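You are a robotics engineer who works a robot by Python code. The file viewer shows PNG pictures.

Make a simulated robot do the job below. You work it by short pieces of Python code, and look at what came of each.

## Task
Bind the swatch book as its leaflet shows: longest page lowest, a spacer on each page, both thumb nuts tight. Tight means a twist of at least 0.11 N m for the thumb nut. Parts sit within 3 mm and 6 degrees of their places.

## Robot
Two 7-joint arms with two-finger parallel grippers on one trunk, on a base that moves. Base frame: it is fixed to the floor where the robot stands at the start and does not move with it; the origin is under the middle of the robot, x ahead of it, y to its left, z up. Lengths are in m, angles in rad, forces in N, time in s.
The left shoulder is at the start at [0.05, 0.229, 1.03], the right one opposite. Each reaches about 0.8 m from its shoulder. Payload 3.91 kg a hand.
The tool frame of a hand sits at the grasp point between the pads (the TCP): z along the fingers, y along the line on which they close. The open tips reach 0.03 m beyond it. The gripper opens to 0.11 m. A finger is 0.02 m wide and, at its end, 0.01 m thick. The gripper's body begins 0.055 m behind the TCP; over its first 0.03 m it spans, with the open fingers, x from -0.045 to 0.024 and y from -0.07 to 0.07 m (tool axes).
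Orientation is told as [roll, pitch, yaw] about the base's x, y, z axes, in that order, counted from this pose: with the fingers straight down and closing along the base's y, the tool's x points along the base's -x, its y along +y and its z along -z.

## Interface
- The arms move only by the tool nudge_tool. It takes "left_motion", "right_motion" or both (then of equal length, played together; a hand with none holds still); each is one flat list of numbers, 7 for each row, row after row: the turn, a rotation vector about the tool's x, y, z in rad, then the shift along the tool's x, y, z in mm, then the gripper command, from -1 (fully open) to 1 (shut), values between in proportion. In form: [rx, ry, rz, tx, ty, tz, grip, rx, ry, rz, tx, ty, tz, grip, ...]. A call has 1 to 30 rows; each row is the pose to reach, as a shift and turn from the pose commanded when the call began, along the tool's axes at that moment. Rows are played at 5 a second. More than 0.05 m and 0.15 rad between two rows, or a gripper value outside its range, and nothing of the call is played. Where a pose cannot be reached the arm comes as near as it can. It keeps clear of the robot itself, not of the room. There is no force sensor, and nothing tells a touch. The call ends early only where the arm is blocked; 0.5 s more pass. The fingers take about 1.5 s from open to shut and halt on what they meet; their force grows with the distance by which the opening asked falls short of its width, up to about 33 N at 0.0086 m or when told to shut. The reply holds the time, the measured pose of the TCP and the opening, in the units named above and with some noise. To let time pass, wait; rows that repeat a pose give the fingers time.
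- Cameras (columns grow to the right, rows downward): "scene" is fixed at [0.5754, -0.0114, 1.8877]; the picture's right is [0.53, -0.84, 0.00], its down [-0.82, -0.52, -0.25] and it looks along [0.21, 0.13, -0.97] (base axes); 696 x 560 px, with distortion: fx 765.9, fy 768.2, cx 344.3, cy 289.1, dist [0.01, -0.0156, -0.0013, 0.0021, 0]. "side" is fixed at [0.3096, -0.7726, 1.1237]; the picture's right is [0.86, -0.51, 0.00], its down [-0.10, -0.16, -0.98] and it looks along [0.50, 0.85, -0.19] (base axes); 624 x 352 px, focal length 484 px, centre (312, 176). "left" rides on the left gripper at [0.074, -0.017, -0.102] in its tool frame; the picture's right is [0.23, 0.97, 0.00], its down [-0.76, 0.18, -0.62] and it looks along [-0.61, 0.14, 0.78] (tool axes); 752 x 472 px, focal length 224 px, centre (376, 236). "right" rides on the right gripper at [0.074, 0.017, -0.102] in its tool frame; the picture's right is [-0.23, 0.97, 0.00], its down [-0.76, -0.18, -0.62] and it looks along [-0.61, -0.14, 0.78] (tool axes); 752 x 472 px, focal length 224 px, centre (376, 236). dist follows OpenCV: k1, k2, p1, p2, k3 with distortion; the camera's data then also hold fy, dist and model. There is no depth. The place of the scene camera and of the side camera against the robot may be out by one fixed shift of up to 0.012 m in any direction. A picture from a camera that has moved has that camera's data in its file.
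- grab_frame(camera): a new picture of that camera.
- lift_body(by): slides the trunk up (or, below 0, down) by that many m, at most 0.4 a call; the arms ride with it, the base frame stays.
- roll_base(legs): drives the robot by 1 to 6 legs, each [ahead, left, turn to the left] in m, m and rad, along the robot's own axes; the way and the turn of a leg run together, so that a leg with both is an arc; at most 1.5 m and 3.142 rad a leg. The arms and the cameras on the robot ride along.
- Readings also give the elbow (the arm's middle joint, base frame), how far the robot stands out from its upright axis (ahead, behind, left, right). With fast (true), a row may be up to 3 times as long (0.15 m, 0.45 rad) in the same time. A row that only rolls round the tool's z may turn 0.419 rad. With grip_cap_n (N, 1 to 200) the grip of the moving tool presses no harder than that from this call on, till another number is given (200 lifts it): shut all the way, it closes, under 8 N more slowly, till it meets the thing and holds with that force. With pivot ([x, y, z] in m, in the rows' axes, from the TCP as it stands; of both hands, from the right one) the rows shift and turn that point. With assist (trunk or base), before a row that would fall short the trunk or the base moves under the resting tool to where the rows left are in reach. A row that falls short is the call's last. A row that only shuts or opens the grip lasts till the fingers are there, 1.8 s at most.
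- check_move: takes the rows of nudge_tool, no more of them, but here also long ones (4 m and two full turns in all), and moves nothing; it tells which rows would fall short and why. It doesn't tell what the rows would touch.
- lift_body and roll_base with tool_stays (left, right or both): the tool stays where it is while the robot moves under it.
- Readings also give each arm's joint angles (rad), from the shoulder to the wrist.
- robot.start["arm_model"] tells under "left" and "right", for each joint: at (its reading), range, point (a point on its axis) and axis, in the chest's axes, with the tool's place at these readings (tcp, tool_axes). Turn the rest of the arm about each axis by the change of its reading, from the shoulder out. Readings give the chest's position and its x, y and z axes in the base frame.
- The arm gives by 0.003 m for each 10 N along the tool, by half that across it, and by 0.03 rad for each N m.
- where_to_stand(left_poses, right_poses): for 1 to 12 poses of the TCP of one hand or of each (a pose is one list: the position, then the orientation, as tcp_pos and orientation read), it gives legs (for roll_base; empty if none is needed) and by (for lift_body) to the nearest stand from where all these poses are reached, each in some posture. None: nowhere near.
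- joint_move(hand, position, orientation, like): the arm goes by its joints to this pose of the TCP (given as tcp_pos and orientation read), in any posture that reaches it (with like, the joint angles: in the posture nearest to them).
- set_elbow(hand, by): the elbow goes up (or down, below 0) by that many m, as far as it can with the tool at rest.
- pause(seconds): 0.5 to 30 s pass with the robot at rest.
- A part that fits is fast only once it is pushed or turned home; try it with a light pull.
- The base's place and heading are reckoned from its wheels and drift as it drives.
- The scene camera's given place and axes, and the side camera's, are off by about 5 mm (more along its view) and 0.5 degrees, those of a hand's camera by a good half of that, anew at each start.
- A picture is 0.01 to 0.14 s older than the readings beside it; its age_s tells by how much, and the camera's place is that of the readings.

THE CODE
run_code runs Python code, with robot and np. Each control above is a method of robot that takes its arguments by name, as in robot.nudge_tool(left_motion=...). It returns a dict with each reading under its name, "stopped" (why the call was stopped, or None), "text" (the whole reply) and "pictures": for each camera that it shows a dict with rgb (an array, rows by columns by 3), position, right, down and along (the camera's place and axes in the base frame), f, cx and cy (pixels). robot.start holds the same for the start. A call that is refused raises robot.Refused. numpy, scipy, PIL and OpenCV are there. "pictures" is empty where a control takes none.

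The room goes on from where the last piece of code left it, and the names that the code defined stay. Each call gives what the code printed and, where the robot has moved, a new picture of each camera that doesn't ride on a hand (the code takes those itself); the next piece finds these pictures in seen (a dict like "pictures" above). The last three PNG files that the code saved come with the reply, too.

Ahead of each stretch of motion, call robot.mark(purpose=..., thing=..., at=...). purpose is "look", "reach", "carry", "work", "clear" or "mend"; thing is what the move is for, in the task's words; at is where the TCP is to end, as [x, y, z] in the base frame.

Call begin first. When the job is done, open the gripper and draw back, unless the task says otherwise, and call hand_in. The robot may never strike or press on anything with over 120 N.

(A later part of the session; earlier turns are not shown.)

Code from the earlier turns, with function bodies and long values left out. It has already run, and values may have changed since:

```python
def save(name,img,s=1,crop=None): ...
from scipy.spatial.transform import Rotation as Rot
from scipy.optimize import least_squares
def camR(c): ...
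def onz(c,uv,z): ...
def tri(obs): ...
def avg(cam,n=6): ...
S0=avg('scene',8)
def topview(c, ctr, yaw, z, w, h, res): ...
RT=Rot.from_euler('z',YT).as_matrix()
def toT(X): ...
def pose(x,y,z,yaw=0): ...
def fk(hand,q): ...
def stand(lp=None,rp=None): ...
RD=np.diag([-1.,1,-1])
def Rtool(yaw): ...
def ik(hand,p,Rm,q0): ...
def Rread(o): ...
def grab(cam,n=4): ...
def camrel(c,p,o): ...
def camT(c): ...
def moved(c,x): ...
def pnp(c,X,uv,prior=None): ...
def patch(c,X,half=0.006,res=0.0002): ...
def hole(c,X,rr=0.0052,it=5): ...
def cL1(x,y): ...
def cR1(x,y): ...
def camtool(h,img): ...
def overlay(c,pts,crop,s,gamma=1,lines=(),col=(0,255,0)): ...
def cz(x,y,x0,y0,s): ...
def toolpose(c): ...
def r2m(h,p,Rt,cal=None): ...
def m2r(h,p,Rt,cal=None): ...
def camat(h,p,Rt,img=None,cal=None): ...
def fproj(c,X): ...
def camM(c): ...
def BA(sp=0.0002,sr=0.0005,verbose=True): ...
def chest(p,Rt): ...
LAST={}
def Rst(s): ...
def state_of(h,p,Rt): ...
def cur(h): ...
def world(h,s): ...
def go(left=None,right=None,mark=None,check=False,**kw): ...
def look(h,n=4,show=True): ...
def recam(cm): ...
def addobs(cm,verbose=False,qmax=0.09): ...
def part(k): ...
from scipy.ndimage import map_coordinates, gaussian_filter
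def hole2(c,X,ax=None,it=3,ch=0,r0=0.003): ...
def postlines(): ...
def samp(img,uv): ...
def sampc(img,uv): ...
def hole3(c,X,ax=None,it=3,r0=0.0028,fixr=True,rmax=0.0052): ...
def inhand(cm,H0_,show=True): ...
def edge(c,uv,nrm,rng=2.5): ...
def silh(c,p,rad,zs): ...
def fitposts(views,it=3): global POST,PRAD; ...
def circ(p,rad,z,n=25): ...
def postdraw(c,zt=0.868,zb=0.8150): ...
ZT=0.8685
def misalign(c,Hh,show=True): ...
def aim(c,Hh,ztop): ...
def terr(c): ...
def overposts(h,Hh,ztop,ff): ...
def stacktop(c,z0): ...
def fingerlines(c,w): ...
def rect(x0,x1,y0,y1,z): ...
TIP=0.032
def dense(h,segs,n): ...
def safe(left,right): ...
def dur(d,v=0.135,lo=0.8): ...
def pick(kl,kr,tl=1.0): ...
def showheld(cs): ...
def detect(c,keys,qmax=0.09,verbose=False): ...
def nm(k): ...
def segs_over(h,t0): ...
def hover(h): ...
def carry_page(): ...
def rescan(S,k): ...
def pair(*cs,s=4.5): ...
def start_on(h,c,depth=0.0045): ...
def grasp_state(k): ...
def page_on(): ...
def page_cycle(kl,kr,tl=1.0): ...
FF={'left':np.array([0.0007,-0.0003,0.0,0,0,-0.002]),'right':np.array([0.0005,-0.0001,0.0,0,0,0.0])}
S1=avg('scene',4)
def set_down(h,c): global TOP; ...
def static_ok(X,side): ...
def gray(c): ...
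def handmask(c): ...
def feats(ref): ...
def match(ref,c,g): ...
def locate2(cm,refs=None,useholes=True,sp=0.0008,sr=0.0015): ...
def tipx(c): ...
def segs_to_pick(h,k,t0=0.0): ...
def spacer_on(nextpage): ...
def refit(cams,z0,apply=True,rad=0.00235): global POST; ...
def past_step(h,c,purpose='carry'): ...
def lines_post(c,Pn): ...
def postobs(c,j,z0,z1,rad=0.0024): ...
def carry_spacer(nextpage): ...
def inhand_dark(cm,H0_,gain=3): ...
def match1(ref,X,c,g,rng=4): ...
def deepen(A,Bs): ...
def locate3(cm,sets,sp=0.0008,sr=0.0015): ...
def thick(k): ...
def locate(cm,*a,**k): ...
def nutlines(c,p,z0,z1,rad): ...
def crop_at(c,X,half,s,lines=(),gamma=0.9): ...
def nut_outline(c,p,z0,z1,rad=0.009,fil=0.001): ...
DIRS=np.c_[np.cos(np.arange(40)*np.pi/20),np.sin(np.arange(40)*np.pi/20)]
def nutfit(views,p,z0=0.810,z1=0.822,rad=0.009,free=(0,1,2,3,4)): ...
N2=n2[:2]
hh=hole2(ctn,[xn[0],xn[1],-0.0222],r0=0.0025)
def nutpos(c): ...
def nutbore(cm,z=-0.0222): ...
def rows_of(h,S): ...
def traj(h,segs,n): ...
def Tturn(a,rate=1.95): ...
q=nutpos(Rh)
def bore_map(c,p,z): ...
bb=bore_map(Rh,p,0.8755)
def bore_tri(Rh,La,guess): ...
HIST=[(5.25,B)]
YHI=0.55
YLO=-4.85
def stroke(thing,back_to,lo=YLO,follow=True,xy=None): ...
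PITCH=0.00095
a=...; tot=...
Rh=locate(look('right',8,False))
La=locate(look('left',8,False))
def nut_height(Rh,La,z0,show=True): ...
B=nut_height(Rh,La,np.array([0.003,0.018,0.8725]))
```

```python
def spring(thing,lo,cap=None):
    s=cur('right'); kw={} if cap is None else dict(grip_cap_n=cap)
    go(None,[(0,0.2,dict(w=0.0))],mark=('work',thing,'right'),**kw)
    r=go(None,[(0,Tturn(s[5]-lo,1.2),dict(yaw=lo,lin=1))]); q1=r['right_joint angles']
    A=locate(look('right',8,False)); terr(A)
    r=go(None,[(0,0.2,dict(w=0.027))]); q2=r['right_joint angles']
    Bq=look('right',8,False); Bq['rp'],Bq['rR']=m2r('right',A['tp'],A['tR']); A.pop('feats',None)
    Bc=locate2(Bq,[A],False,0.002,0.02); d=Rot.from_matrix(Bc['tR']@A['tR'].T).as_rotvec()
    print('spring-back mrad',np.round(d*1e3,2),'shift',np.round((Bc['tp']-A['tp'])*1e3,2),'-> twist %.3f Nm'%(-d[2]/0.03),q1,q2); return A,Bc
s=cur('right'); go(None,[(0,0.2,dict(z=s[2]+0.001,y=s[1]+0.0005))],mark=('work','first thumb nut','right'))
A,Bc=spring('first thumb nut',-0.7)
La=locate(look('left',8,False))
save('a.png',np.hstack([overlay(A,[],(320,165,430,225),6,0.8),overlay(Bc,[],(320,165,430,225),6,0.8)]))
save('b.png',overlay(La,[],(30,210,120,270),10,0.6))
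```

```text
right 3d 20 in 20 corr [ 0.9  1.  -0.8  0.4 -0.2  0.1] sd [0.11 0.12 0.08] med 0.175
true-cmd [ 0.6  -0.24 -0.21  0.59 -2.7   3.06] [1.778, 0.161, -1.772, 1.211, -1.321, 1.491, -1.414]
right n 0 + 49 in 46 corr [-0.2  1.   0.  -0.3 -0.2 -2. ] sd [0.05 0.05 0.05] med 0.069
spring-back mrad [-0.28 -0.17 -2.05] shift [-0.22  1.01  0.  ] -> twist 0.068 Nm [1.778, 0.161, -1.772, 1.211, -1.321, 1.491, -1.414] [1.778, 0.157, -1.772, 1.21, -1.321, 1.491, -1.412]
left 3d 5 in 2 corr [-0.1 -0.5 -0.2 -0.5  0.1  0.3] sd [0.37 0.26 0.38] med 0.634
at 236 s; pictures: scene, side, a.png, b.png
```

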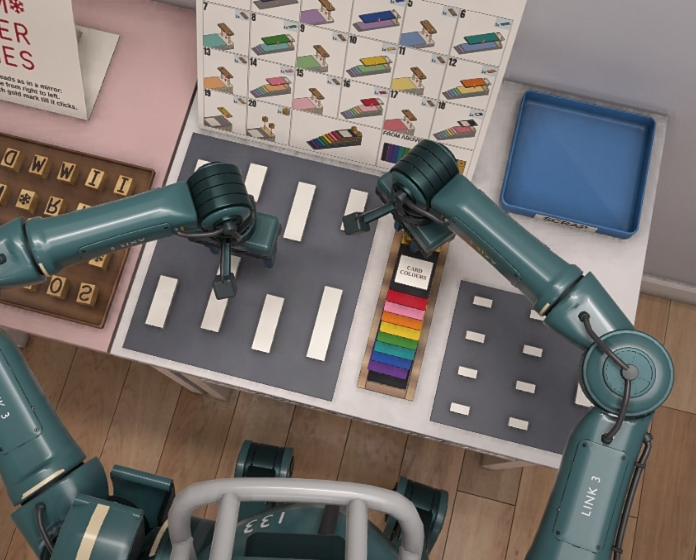

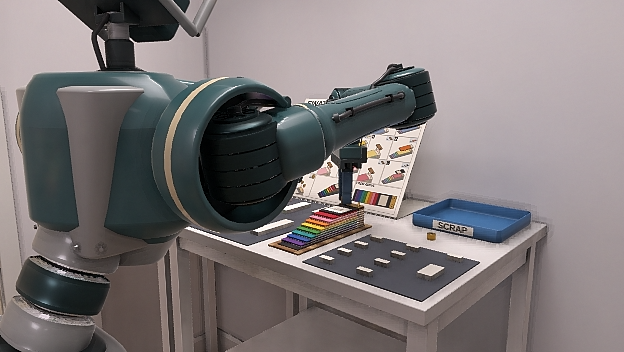

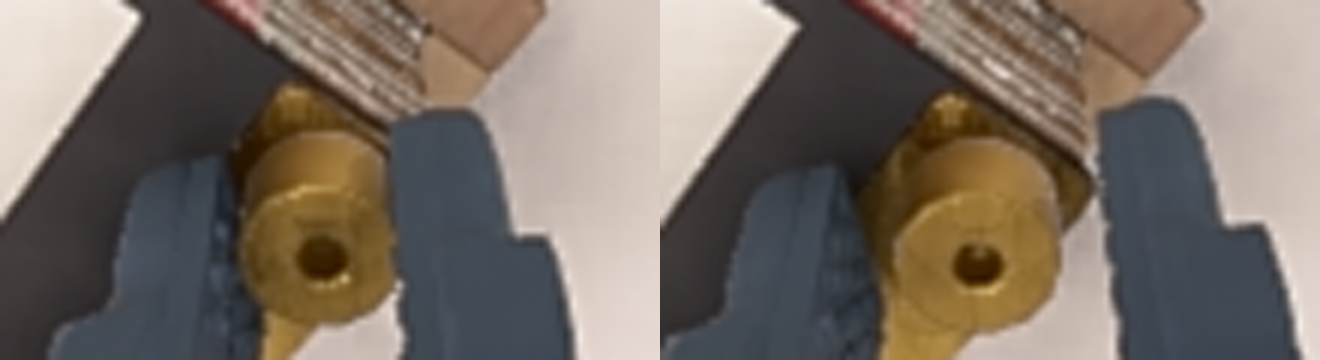

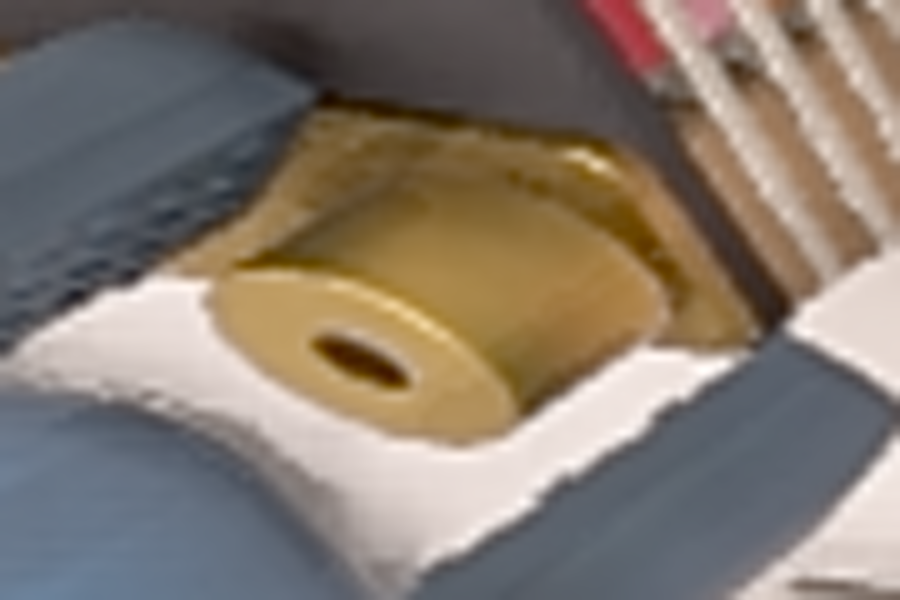

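```python
La=locate(look('left',16,False))
B=bore_tri(Bc,La,np.array([0.0026,0.0182,0.8729]))
def cam_fix(c,X,uv):
    return c
nf=nutfit([La],B[:2],B[2]-0.0124,B[2]+0.0002,0.00887,(2,3))
ims=[]
for z in(0.859,0.8605):
    pm=B[:2]-[0,0.019]
    ims.append(overlay(La,[],(0,200,130,270),9,0.6,nutlines(La,B[:2],nf[2],nf[3],0.00887)+[rect(pm[0]-0.011,pm[0]+0.011,pm[1]-0.028,pm[1]+0.028,z)]))
save('b.png',np.vstack(ims))
save('a.png',overlay(Bc,[],(300,140,450,240),8,0.7,nutlines(Bc,B[:2],nf[2],nf[3],0.00887)+[rect(pm[0]-0.011,pm[0]+0.011,pm[1]-0.028,pm[1]+0.028,0.859)]))
Db=avg('side',10); save('c.png',Db['rgb'],16,(320,188,375,228))
```

```text
left 3d 5 in 2 corr [-0.1 -0.5 -0.2 -0.5  0.1  0.3] sd [0.37 0.26 0.38] med 0.638
bore [  2.6   18.02 873.16] [array([-0.06,  0.  ]), array([0.07, 0.03])]
nut [  2.6   18.02 860.54 873.54   8.87] rms 0.49
at 236 s; pictures: b.png, a.png, c.png
```

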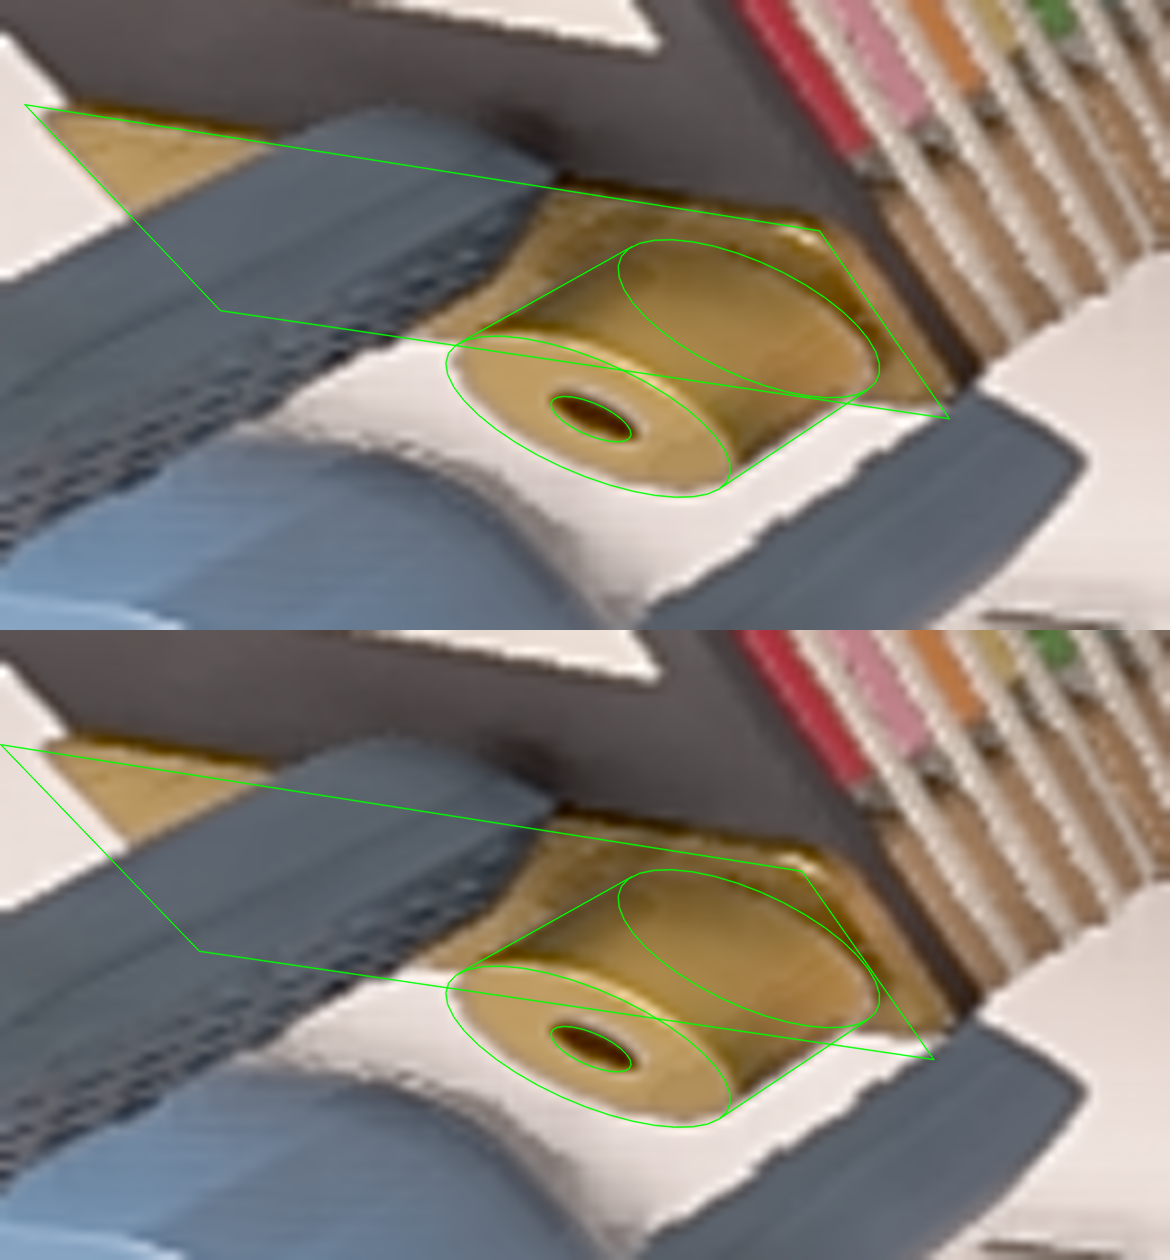

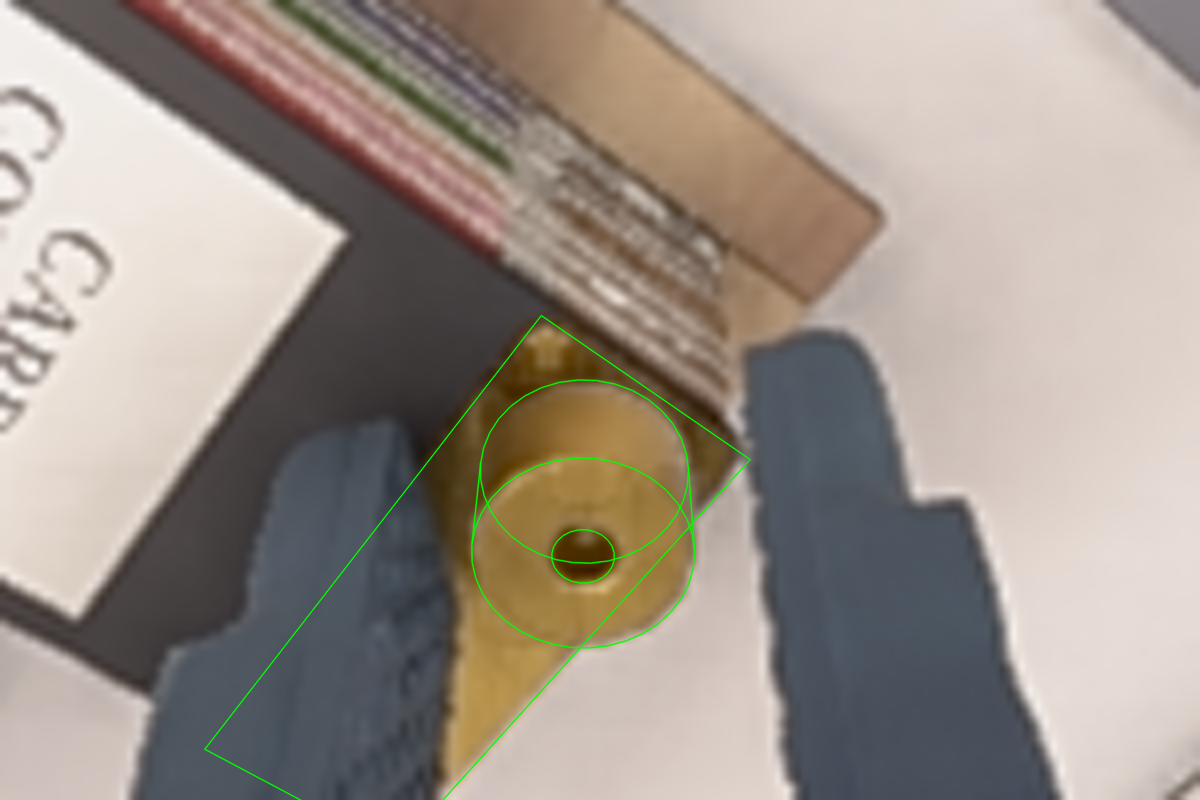

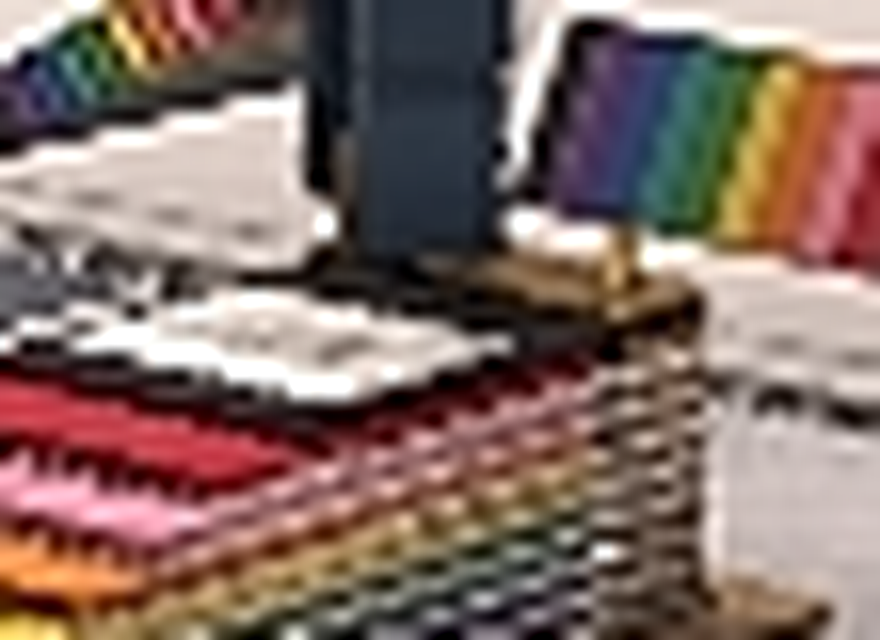

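```python
La0=La; B0=B.copy()
def static_ok(X,side):
    x,y=X[:2]; return (-0.25<x<0.108) and (0.045<y<0.385 or -0.32<y<-0.042)
def spring(thing,lo,cap=None,dz=0):
    s=cur('right'); kw={} if cap is None else dict(grip_cap_n=cap)
    r=go(None,[(0,0.2,dict(w=0.0))],mark=('work',thing,'right'),**kw); print('w',r['right_width'])
    r=go(None,[(0,Tturn(s[5]-lo,1.5),dict(yaw=lo,z=s[2]-dz,lin=1))]); q1=r['right_joint angles']; print('w',r['right_width'])
    A=locate(look('right',8,False)); terr(A)
    r=go(None,[(0,0.2,dict(w=0.027))]); q2=r['right_joint angles']
    Bq=look('right',8,False); Bq['rp'],Bq['rR']=m2r('right',A['tp'],A['tR']); A.pop('feats',None)
    Bc=locate2(Bq,[A],False,0.002,0.02); d=Rot.from_matrix(Bc['tR']@A['tR'].T).as_rotvec()
    print('spring-back mrad',np.round(d*1e3,2),'shift',np.round((Bc['tp']-A['tp'])*1e3,2),'-> twist %.3f Nm'%(-d[2]/0.03),q1,q2); return A,Bc
A,Bc=spring('first thumb nut',-0.7-np.pi,200,0.0004)
La=locate(look('left',16,False))
def shift_of(c0,c1,u,v,hw=5):
    g0,g1=gray(c0),gray(c1); a=np.arange(-hw,hw+1); D=np.c_[np.tile(a,len(a)),np.repeat(a,len(a))]+[u,v]
    T=map_coordinates(g0,[D[:,1],D[:,0]],order=1); T=T-T.mean(); d=np.zeros(2)
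    for it in range(15):
        f=lambda o: map_coordinates(g1,[D[:,1]+d[1]+o[1],D[:,0]+d[0]+o[0]],order=1)
        I=f((0,0)); J=np.c_[f((.5,0))-f((-.5,0)),f((0,.5))-f((0,-.5))]
        d+=np.clip(np.linalg.lstsq(np.c_[J,-T,-np.ones(len(T))],-I,rcond=None)[0][:2],-1,1)
    return d
ub=fproj(La0,B0); print('bore px shift',shift_of(La0,La,*ub),'label corner',shift_of(La0,La,73,205),'plate corner',shift_of(La0,La,8,214),'per mm down',fproj(La0,B0-[0,0,0.001])-ub)
save('b.png',np.hstack([overlay(c,[],(0,200,130,270),5.3,0.6) for c in(La0,La)]))
save('a.png',overlay(Bc,Bc.get('X',[]),(0,0,752,330),1.5))
```

```text
w 0.0165
w 0.0165
right 3d 18 in 7 corr [ 1.1 -2.   0.1 -0.5 -0.2  0.3] sd [0.16 0.19 0.13] med 0.511
true-cmd [ 1.92 -1.99 -0.06  0.13  5.51  1.9 ] [1.934, 0.101, -2.039, 1.204, -1.068, 1.333, 1.662]
right n 0 + 30 in 30 corr [ 0.   0.1 -0.2  0.2  0.5  0.5] sd [0.05 0.05 0.04] med 0.056
spring-back mrad [0.18 0.5  0.53] shift [ 0.01  0.12 -0.16] -> twist -0.018 Nm [1.934, 0.101, -2.039, 1.204, -1.068, 1.333, 1.662] [1.934, 0.101, -2.039, 1.206, -1.068, 1.333, 1.663]
left 3d 5 in 2 corr [ 0.  -0.5 -0.2 -0.5  0.1  0.3] sd [0.36 0.26 0.38] med 0.625
bore px shift [0.9642 0.1503] label corner [1.0027 0.282 ] plate corner [1.0938 0.335 ] per mm down [ 1.4422 -0.8832]
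at 240 s; pictures: scene, side, b.png, a.png
```

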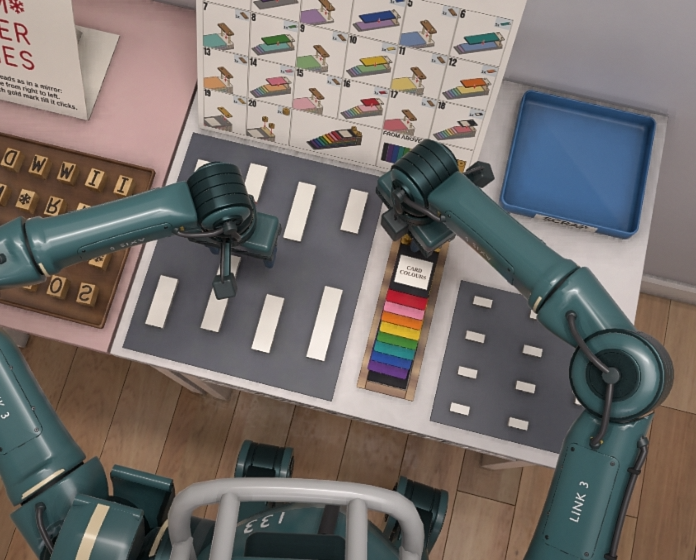

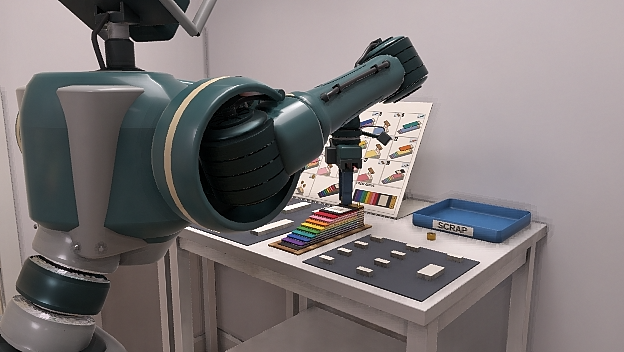

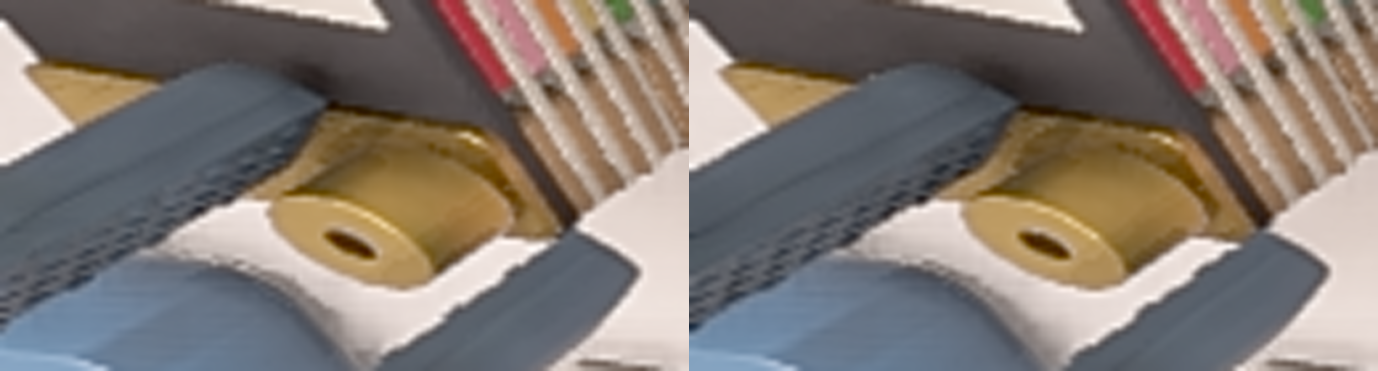

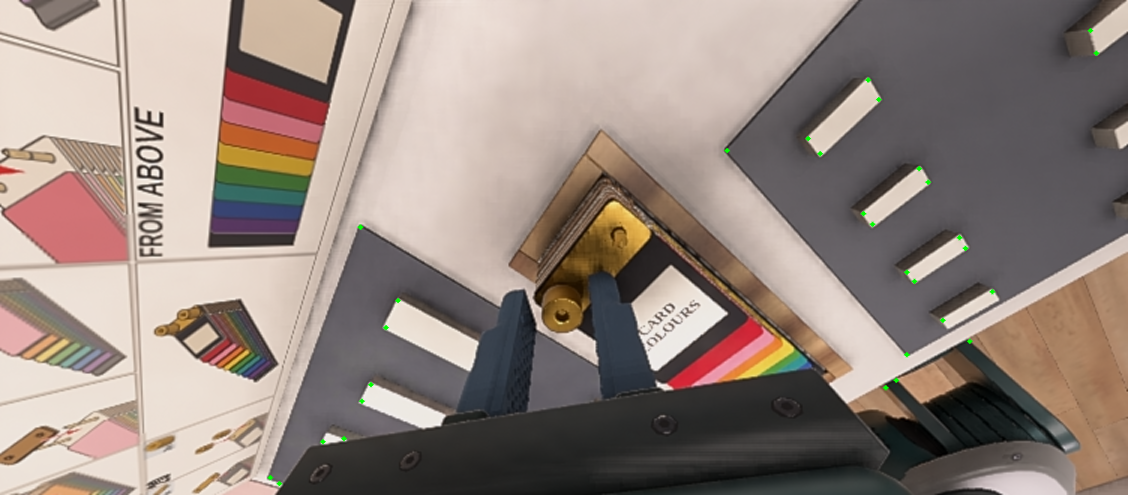

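```python
def face(c,X,half=0.011,res=0.00005):
    im,gx,gy,ok=patch(c,np.array(X),half,res); return im
def enh(im):
    g=im.mean(2); n=g.shape[0]; yy,xx=np.mgrid[:n,:n]; d=np.hypot(xx-n/2,yy-n/2)/n*0.022; m=(d>0.0035)&(d<0.0075)
    lo,hi=np.percentile(g[m],[2,98]); return np.clip((g-lo)/(hi-lo+1e-6)*200+25,0,255)
a0=hole2(La0,B0,r0=0.0026)[0]; a1=hole2(La,B0,r0=0.0026)[0]
Bc2=locate(look('right',24,False)); b1=hole2(Bc2,B0+[0,0.0005,0],r0=0.0026)
ims=[face(La0,a0),face(La,a1),face(Bc2,b1[0])]
save('a.png',np.vstack([np.hstack(ims),np.hstack([np.repeat(enh(i)[...,None],3,2) for i in ims])]))
# book's yaw in its frame, from the scene camera
S2=avg('scene',8)
def scn(S): 
    d=dict(S); d['position']=toT(S['position']); M=camR(S)@RT; d['right'],d['down'],d['along']=M; return d
save('b.png',np.hstack([topview(scn(S),(-0.17,0.0),0,0.815,0.1,0.11,0.0002) for S in(S0,S1,S2)]))
```

```text
right 3d 16 in 8 corr [ 1.1 -1.9  0.2 -0.7 -0.1  0.2] sd [0.18 0.22 0.14] med 0.387
at 240 s; pictures: a.png, b.png
```

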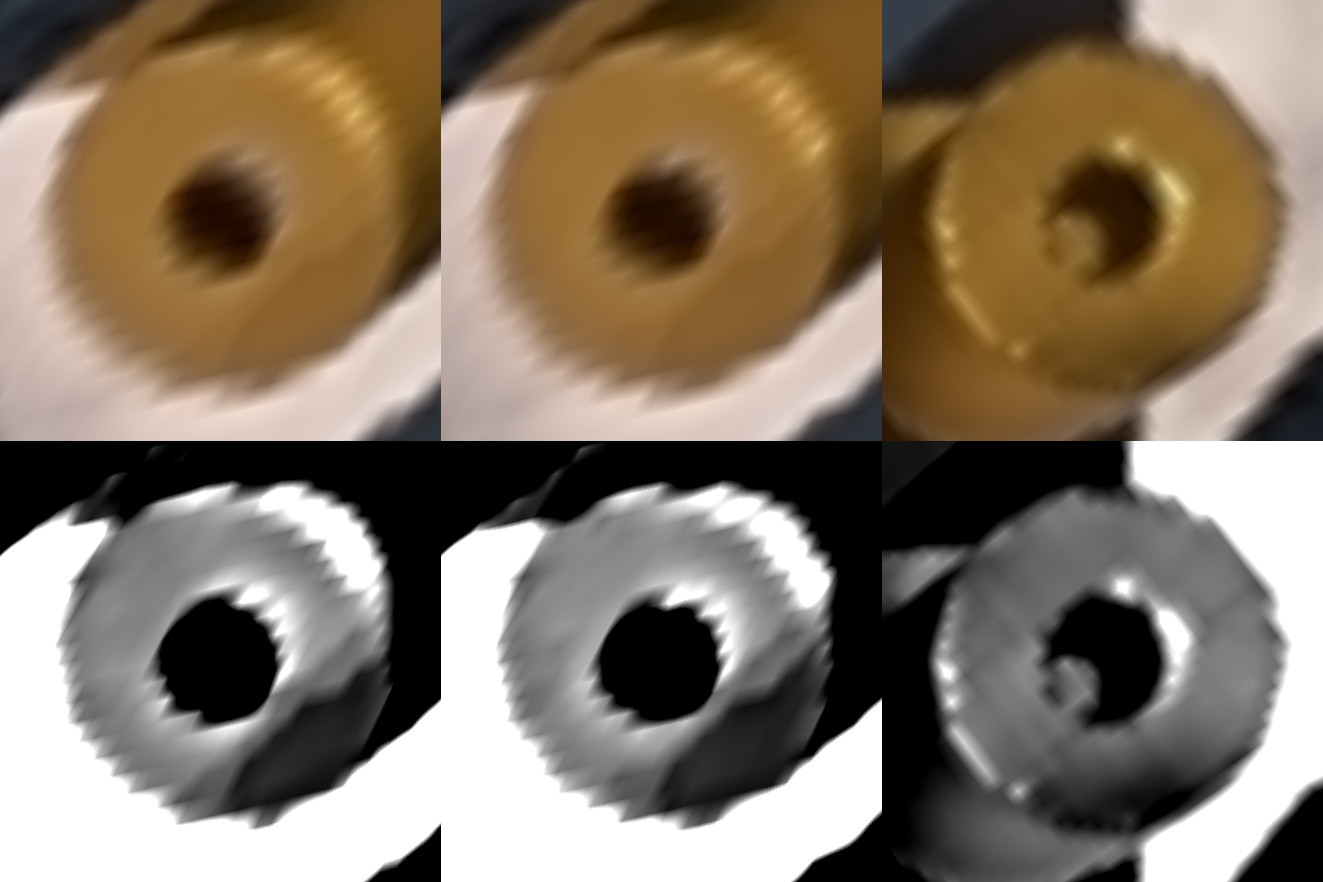

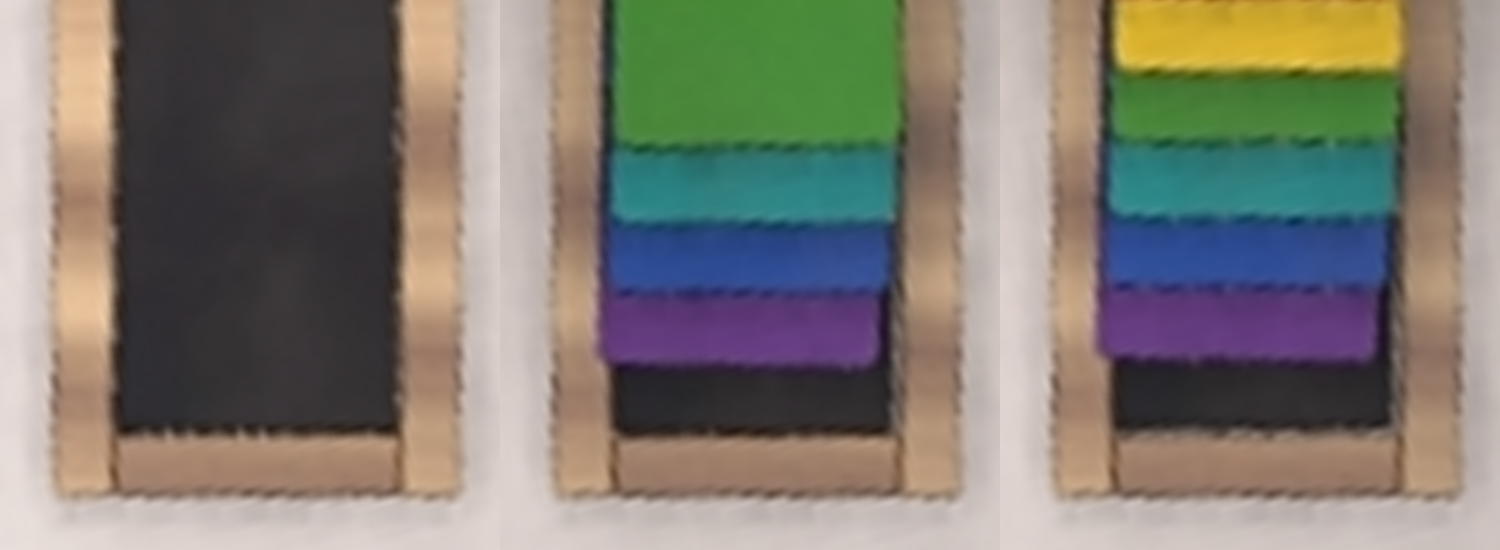

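```python
def static_ok(X,side):
    x,y=X[:2]; return (-0.25<x<0.108) and (0.05<y<0.385 or -0.32<y<-0.045)
def dyno(thing,steps=(0.5,0.5),pre=0.0035):
    F0=locate(look('right',8,False)); e0=terr(F0)
    go(None,[(0,0.2,dict(w=0.0))],mark=('work',thing,'right')); s=cur('right')
    go(None,[(0,0.4,dict(z=s[2]-pre))])
    c=locate(look('right',8,False)); e=terr(c); rec=[(cur('right')[5],c['tp'][2],e[2],nutbore(c,B0[2]-c['tp'][2])[0])]
    for a in steps:
        go(None,[(0,0.8,dict(yaw=cur('right')[5]-a,lin=1))]); c=locate(look('right',8,False)); e=terr(c); rec.append((cur('right')[5],c['tp'][2],e[2],nutbore(c,B0[2]-c['tp'][2])[0]))
    rec=np.array(rec); print(np.round(rec*[1,1e3,1e3,1e3],2))
    for (y0,z0,e0_,_),(y1,z1,e1_,_) in zip(rec[:-1],rec[1:]):
        P_=(e0_+e1_)/2/0.0003; sl=0.0089*(y0-y1); dz=z0-z1
        print('push %.1f N, sank %.2f mm over %.1f mm of rim -> twist about %.2f Nm'%(P_,dz*1e3,sl*1e3,P_*sl/max(dz,1e-5)*0.0089))
    return c
s=cur('right')
go(None,[(0,Tturn(0.3-s[5]),dict(yaw=0.3,z=0.8965,x=0.0025,y=0.0185,lin=1))],mark=('work','first thumb nut','right'))
c=dyno('first thumb nut')
La=locate(look('left',12,False))
save('b.png',overlay(La,[],(0,200,130,270),7,0.6))
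```

```text
right 3d 36 in 34 corr [-1.   0.4 -1.1 -0.3 -0.1  0.9] sd [0.07 0.08 0.04] med 0.119
true-cmd [ 0.22 -0.82 -0.54 -1.09 -0.17  3.6 ] [1.745, 0.164, -1.705, 1.204, -1.374, 1.536, -2.41]
right 3d 35 in 34 corr [-1.   0.4 -1.1  0.   0.3  0.9] sd [0.08 0.08 0.04] med 0.146
true-cmd [ 0.01 -0.48  3.07 -0.16 -1.25  3.33] [1.744, 0.162, -1.705, 1.204, -1.374, 1.534, -2.409]
bore [ -0.17  -0.44 -22.91] (0.09381473461251301, np.float64(0.005249352031779408), 36)
right 3d 31 in 30 corr [ 0.5  0.2  0.2  0.3 -0.4  1.6] sd [0.08 0.09 0.05] med 0.15
true-cmd [ 0.6  -0.14  1.85 -5.15 -1.02  3.47] [1.765, 0.155, -1.744, 1.199, -1.344, 1.513, -1.916]
bore [ -0.45  -0.36 -21.69] (0.10672642891528848, np.float64(0.005409001693934098), 36)
right 3d 20 in 18 corr [ 1.6 -0.1 -0.2 -0.2 -0.1  0. ] sd [0.11 0.11 0.08] med 0.157
true-cmd [ 0.58 -0.09  1.07 -1.66 -1.88  5.46] [1.775, 0.157, -1.765, 1.206, -1.326, 1.497, -1.419]
bore [ -0.21  -0.32 -20.91] (0.11867587094183839, np.float64(0.00539535392963591), 36)
[[  0.3  896.07   3.07  -0.17]
 [ -0.2  894.85   1.85  -0.45]
 [ -0.7  894.07   1.07  -0.21]]
push 8.2 N, sank 1.23 mm over 4.5 mm of rim -> twist about 0.26 Nm
push 4.9 N, sank 0.78 mm over 4.5 mm of rim -> twist about 0.25 Nm
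left 3d 5 in 2 corr [ 0.1 -0.5 -0.3 -0.4  0.1  0.2] sd [0.36 0.26 0.37] med 0.604
at 248 s; pictures: scene, side, b.png
```

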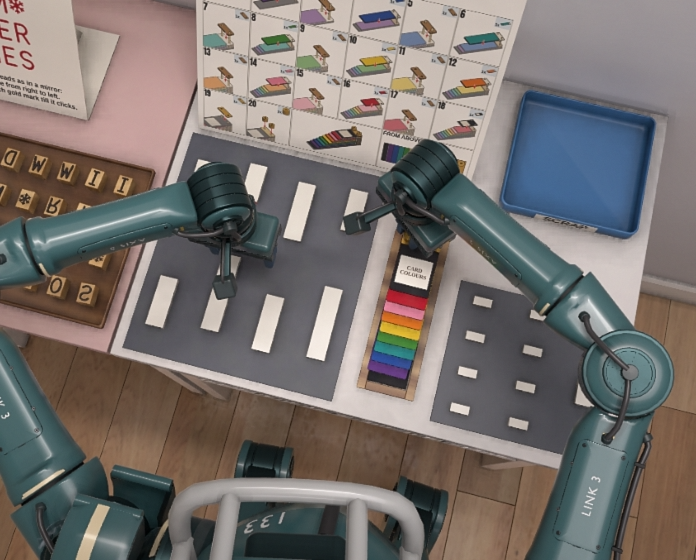

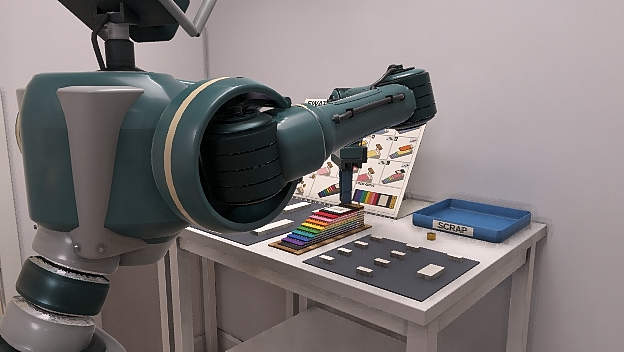

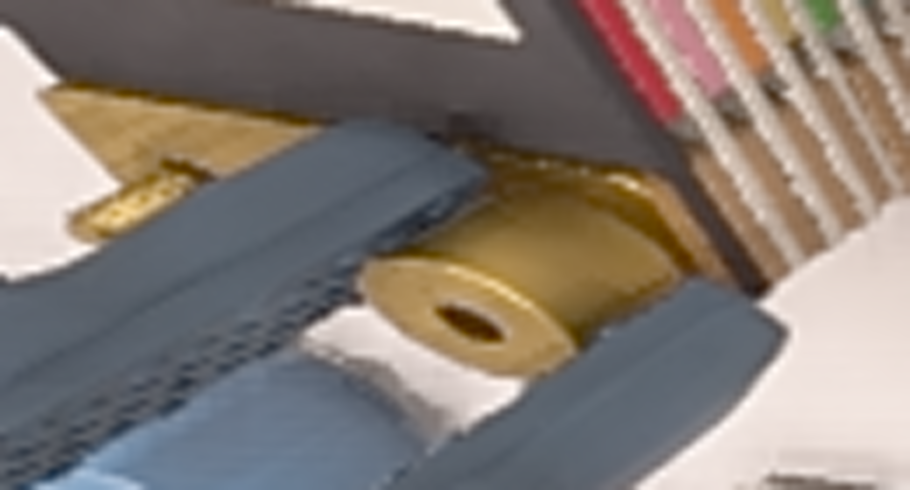

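```python
go(None,[(0,0.4,dict(w=0.032)),(0.2,0.6,dict(z=0.912))],mark=('clear','first thumb nut','right')) if False else None
sg=[(0,0.4,dict(w=0.032)),(0.4,0.6,dict(z=0.912)),(0.8,1.6,dict(x=N2[0],y=N2[1]+0.0004,yaw=0,lin=0)),(1.8,1.4,dict(z=0.8444))]
S=dense('right',sg,16); assert all(s[2]-TIP>0.876 for s in S if np.hypot(s[0]-0.0025,s[1]-0.0185)>0.002 and s[1]>-0.07)
assert np.abs(np.diff(traj('right',sg,16)[:,5])).max()<0.149
go(None,sg,mark=('reach','second thumb nut','right'))
Rn=look('right',6); ctn=camat('right',np.zeros(3),RD,Rn['rgb']); x=nutfit([ctn],[0,0],-0.0348,-0.0222,0.00887,(0,1)); assert np.abs(x[:2]).max()<0.003
La=locate(look('left',12,False)); La1=La
r=go(None,[(0,0.2,dict(w=0.0))]); print(r['right_width'])
Rn2=look('right',8,False)
# the free post, from the left camera and the first nut
a=hole2(La,B0,r0=0.0026); print('nut 1 bore',onz(La,a[1],0.87316)*1e3, 'px',a[1]-fproj(La0,B0))
n1xy=onz(La,a[1],0.87316)[:2]; Pn=np.array([n1xy,n1xy-[0,0.038]])
save('b.png',overlay(La,[],(0,200,130,270),9,0.6,lines_post(La,Pn[1:])+nutlines(La,n1xy,0.8608,0.8733,0.00887)))
```

```text
right at [  37.9 -178.8  844.9   -5.6   -0.7   -1.4] err [ 0.3 -0.4  0.5 -5.6 -0.7 -1.4] w 0.0318
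nut [  0.14   0.33 -34.8  -22.2    8.87] rms 0.18
left 3d 5 in 2 corr [ 0.1 -0.4 -0.2 -0.4  0.1  0.3] sd [0.36 0.26 0.38] med 0.581
0.0164
nut 1 bore [  2.2865  18.6104 873.16  ] px [ 0.513  -0.2402]
at 252 s; pictures: scene, side, b.png
```

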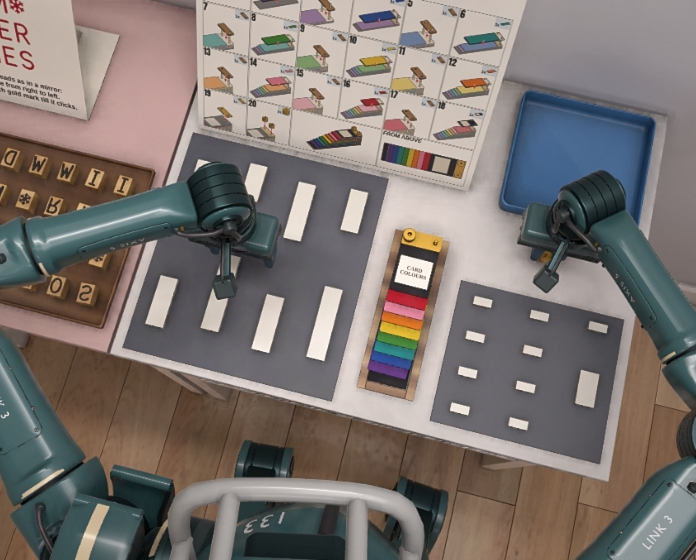

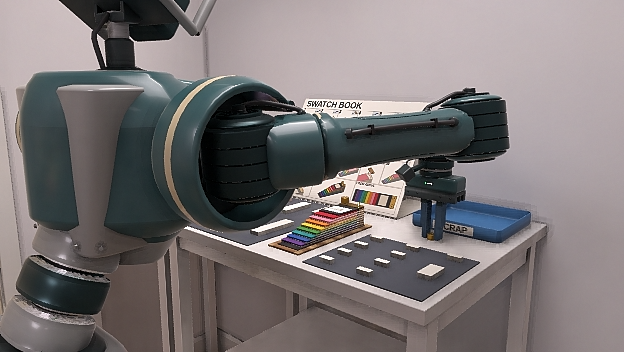

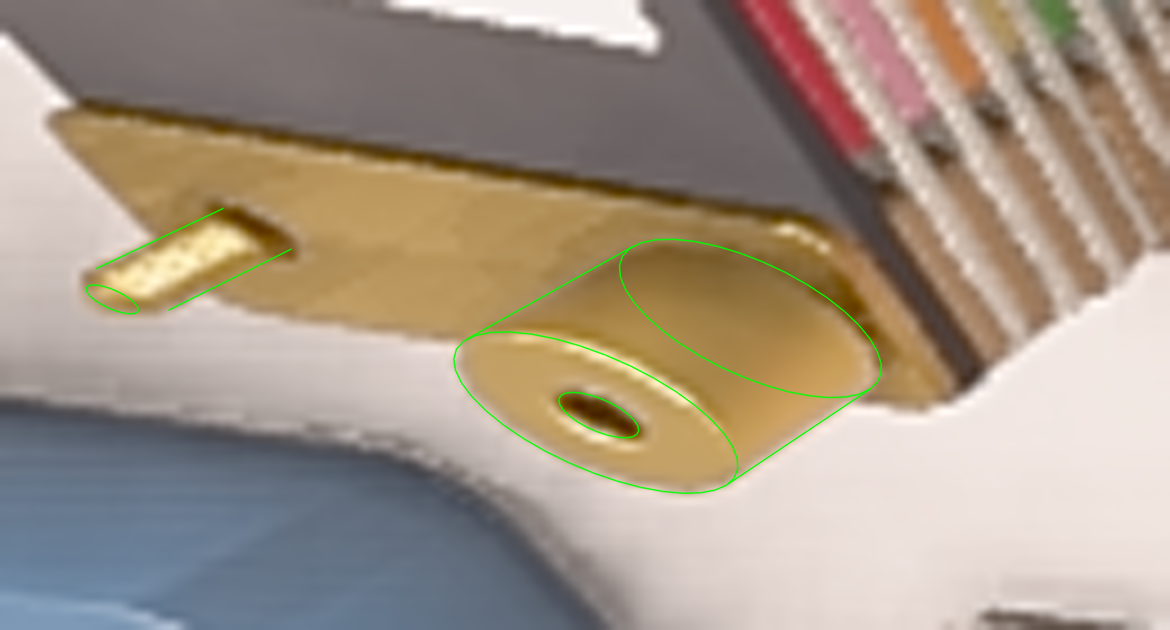

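```python
POST=Pn.copy(); p=POST[1]; b=nutbore(Rn2,-0.0225); NUT=np.array([b[0],b[1],-0.0343])
FF['right'][:2]=[0.0001,0.0]
sg=[(0,1.2,dict(z=0.911)),(0.4,1.6,dict(x=p[0]-NUT[0]-FF['right'][0],y=p[1]-NUT[1]-FF['right'][1])),(1.7,0.7,dict(z=ZT+0.0343+0.002))]
S=dense('right',sg,12); assert all(s[2]-0.0345>ZT+0.0015 for s in S if s[1]>-0.06)
go(None,sg,mark=('carry','second thumb nut','right'))
Rh=locate(look('right',8,False)); terr(Rh); b=nutbore(Rh,-0.0225); NUT[:2]=b[:2]
hh=hole2(Rh,[*POST[0],0.87316],r0=0.0026); print('nut 1 seen by the right hand',None if hh is None else hh[0]*1e3)
print('nut bottom - post',np.round((nutpos(Rh)-[*p,ZT])*1e3,2))
La=locate(look('left',8,False)); q=nutpos(Rh)
save('a.png',np.hstack([overlay(Rh,[],(335,160,465,230),5,0.8,lines_post(Rh,POST[1:])),overlay(La,[],(0,200,130,270),5,0.6,nutlines(La,q[:2],q[2],q[2]+0.012,0.009))]))
```

```text
Traceback (most recent call last):
  File "code85", line 2, in <module>
    POST=Pn.copy(); p=POST[1]; b=nutbore(Rn2,-0.0225); NUT=np.array([b[0],b[1],-0.0343])
                                 ~~~~~~~^^^^^^^^^^^^^
  File "code71", line 3, in nutbore
    ctn=camat('right',np.zeros(3),RD,cm['rgb']); hh=hole2(ctn,[0,-0.0004,z],r0=0.0026); print('bore',np.round(hh[0]*1e3,2),hh[2:]); return hh[0]
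                                                                                                              ~~^^^
TypeError: 'NoneType' object is not subscriptable
at 252 s; pictures: none, as the robot has not moved
```

```python
POST=Pn.copy(); p=POST[1]; NUT=np.array([0.0,-0.0004,-0.0343])
FF['right'][:2]=[0.0001,0.0]
sg=[(0,1.2,dict(z=0.911)),(0.4,1.6,dict(x=p[0]-NUT[0]-FF['right'][0],y=p[1]-NUT[1]-FF['right'][1])),(1.7,0.7,dict(z=ZT+0.0343+0.002))]
S=dense('right',sg,12); assert all(s[2]-0.0345>ZT+0.0015 for s in S if s[1]>-0.06)
go(None,sg,mark=('carry','second thumb nut','right'))
Rh=locate(look('right',8,False)); terr(Rh); La=locate(look('left',8,False))
b=nutbore(Rh,-0.0225); NUT[:2]=b[:2]
hh=hole2(Rh,[*POST[0],0.87316],r0=0.0026); print('nut 1 seen by the right hand',None if hh is None else hh[0]*1e3)
print('nut bottom - post',np.round((nutpos(Rh)-[*p,ZT])*1e3,2))
q=nutpos(Rh)
save('a.png',np.hstack([overlay(Rh,[],(335,160,465,230),5,0.8,lines_post(Rh,POST[1:])),overlay(La,[],(0,200,130,270),5,0.6,nutlines(La,q[:2],q[2],q[2]+0.012,0.009))]))
```

```text
right 3d 36 in 35 corr [0.6 1.1 0.6 1.5 0.1 1.2] sd [0.08 0.09 0.06] med 0.124
true-cmd [ 0.86  0.1  -0.22  3.38  2.64 -2.8 ] [1.77, 0.271, -1.716, 1.286, -1.356, 1.538, -2.131]
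left 3d 5 in 2 corr [ 0.  -0.5 -0.3 -0.5  0.1  0.3] sd [0.36 0.26 0.38] med 0.64
bore [ -0.08  -0.49 -22.5 ] (0.07641350935899541, np.float64(0.005443217345506596), 36)
nut 1 seen by the right hand [  2.4299  17.8548 873.16  ]
nut bottom - post [0.59 0.13 1.78]
at 255 s; pictures: scene, side, a.png
```

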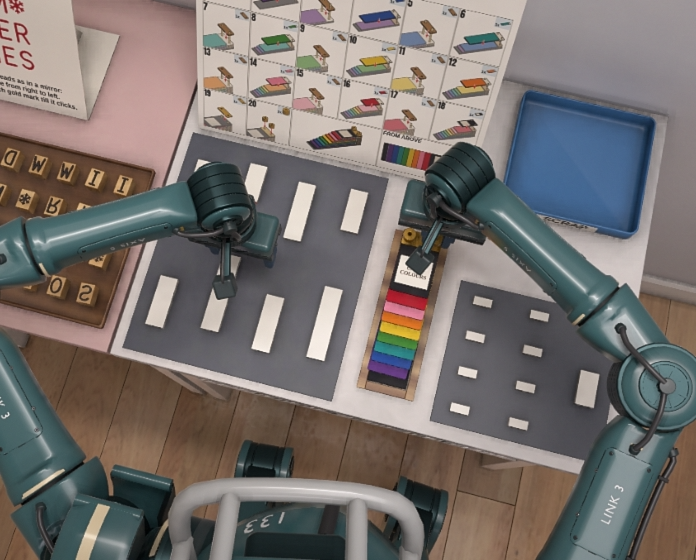

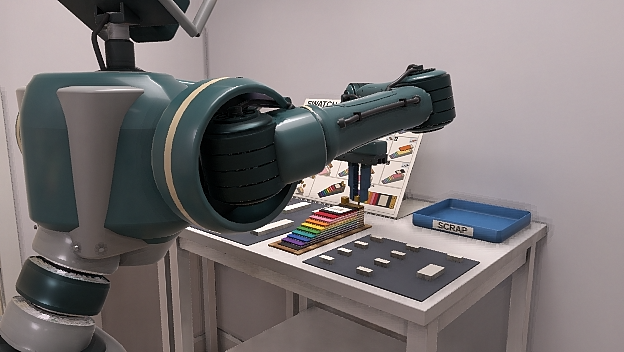

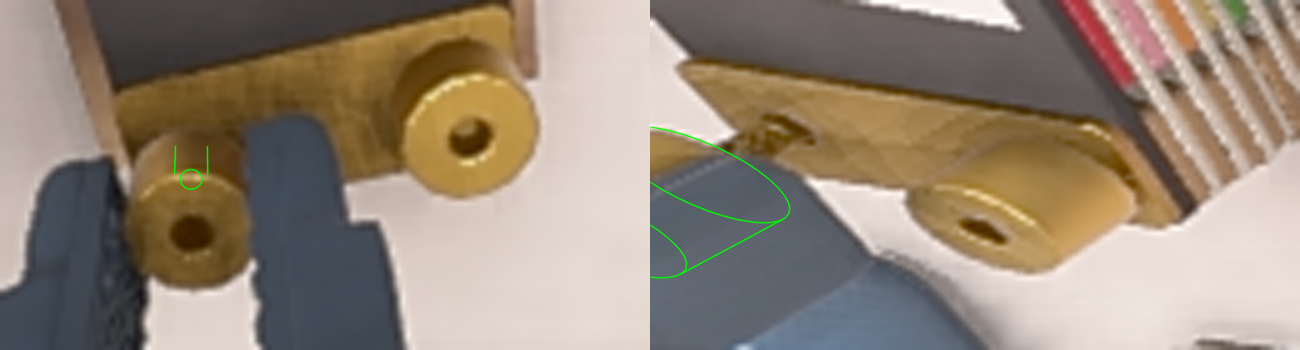

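```python
X,res=tri([(Rh,hh[1]),(La,hole2(La,B0,r0=0.0026)[1])]); print(X*1e3,res); Z1=X[2]
POST=np.array([X[:2],X[:2]-[0,0.038]]); p=POST[1]
e=nutpos(Rh)-[*p,ZT]; s=cur('right'); ee=e[:2]+0.5*(FF['right'][:2]-(Rh['tp'][:2]-s[:2])); print(e*1e3,ee*1e3)
go(None,[(0,0.4,dict(x=s[0]-ee[0],y=s[1]-ee[1])),(0.2,1.2,dict(z=s[2]-e[2]-0.0041-0.0014))],mark=('carry','second thumb nut','right'))
Rh=locate(look('right',6,False)); terr(Rh); print('nut bottom - post',np.round((nutpos(Rh)-[*p,ZT])*1e3,2)); nutbore(Rh,-0.0225)
La=locate(look('left',8,False)); q=nutpos(Rh)
save('a.png',np.hstack([overlay(Rh,[],(335,160,465,230),5,0.8),overlay(La,[],(0,200,130,270),5,0.6,nutlines(La,q[:2],q[2],q[2]+0.012,0.009))]))
go(None,[(0,Tturn(5.25),dict(yaw=-5.25,lin=1))],check=True);
```

```text
[  2.7698  17.9561 872.7219] [array([0.07, 0.13]), array([-0.05, -0.12])]
[0.1025 0.782  1.7782] [-0.2781  0.7323]
right 3d 34 in 33 corr [-0.2  0.4 -0.6 -0.  -0.1  0.3] sd [0.07 0.08 0.06] med 0.11
true-cmd [ 0.49 -0.03  0.97  1.29  3.87 -1.6 ] [1.761, 0.272, -1.721, 1.288, -1.363, 1.529, -2.133]
nut bottom - post [-0.03 -0.15 -4.3 ]
bore [ -0.08  -0.42 -22.5 ] (0.0796307846624251, np.float64(0.005396007164332913), 36)
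left 3d 5 in 2 corr [-0.1 -0.4 -0.2 -0.5  0.1  0.3] sd [0.37 0.27 0.39] med 0.627
every row is in reach
at 256 s; pictures: scene, side, a.png
```

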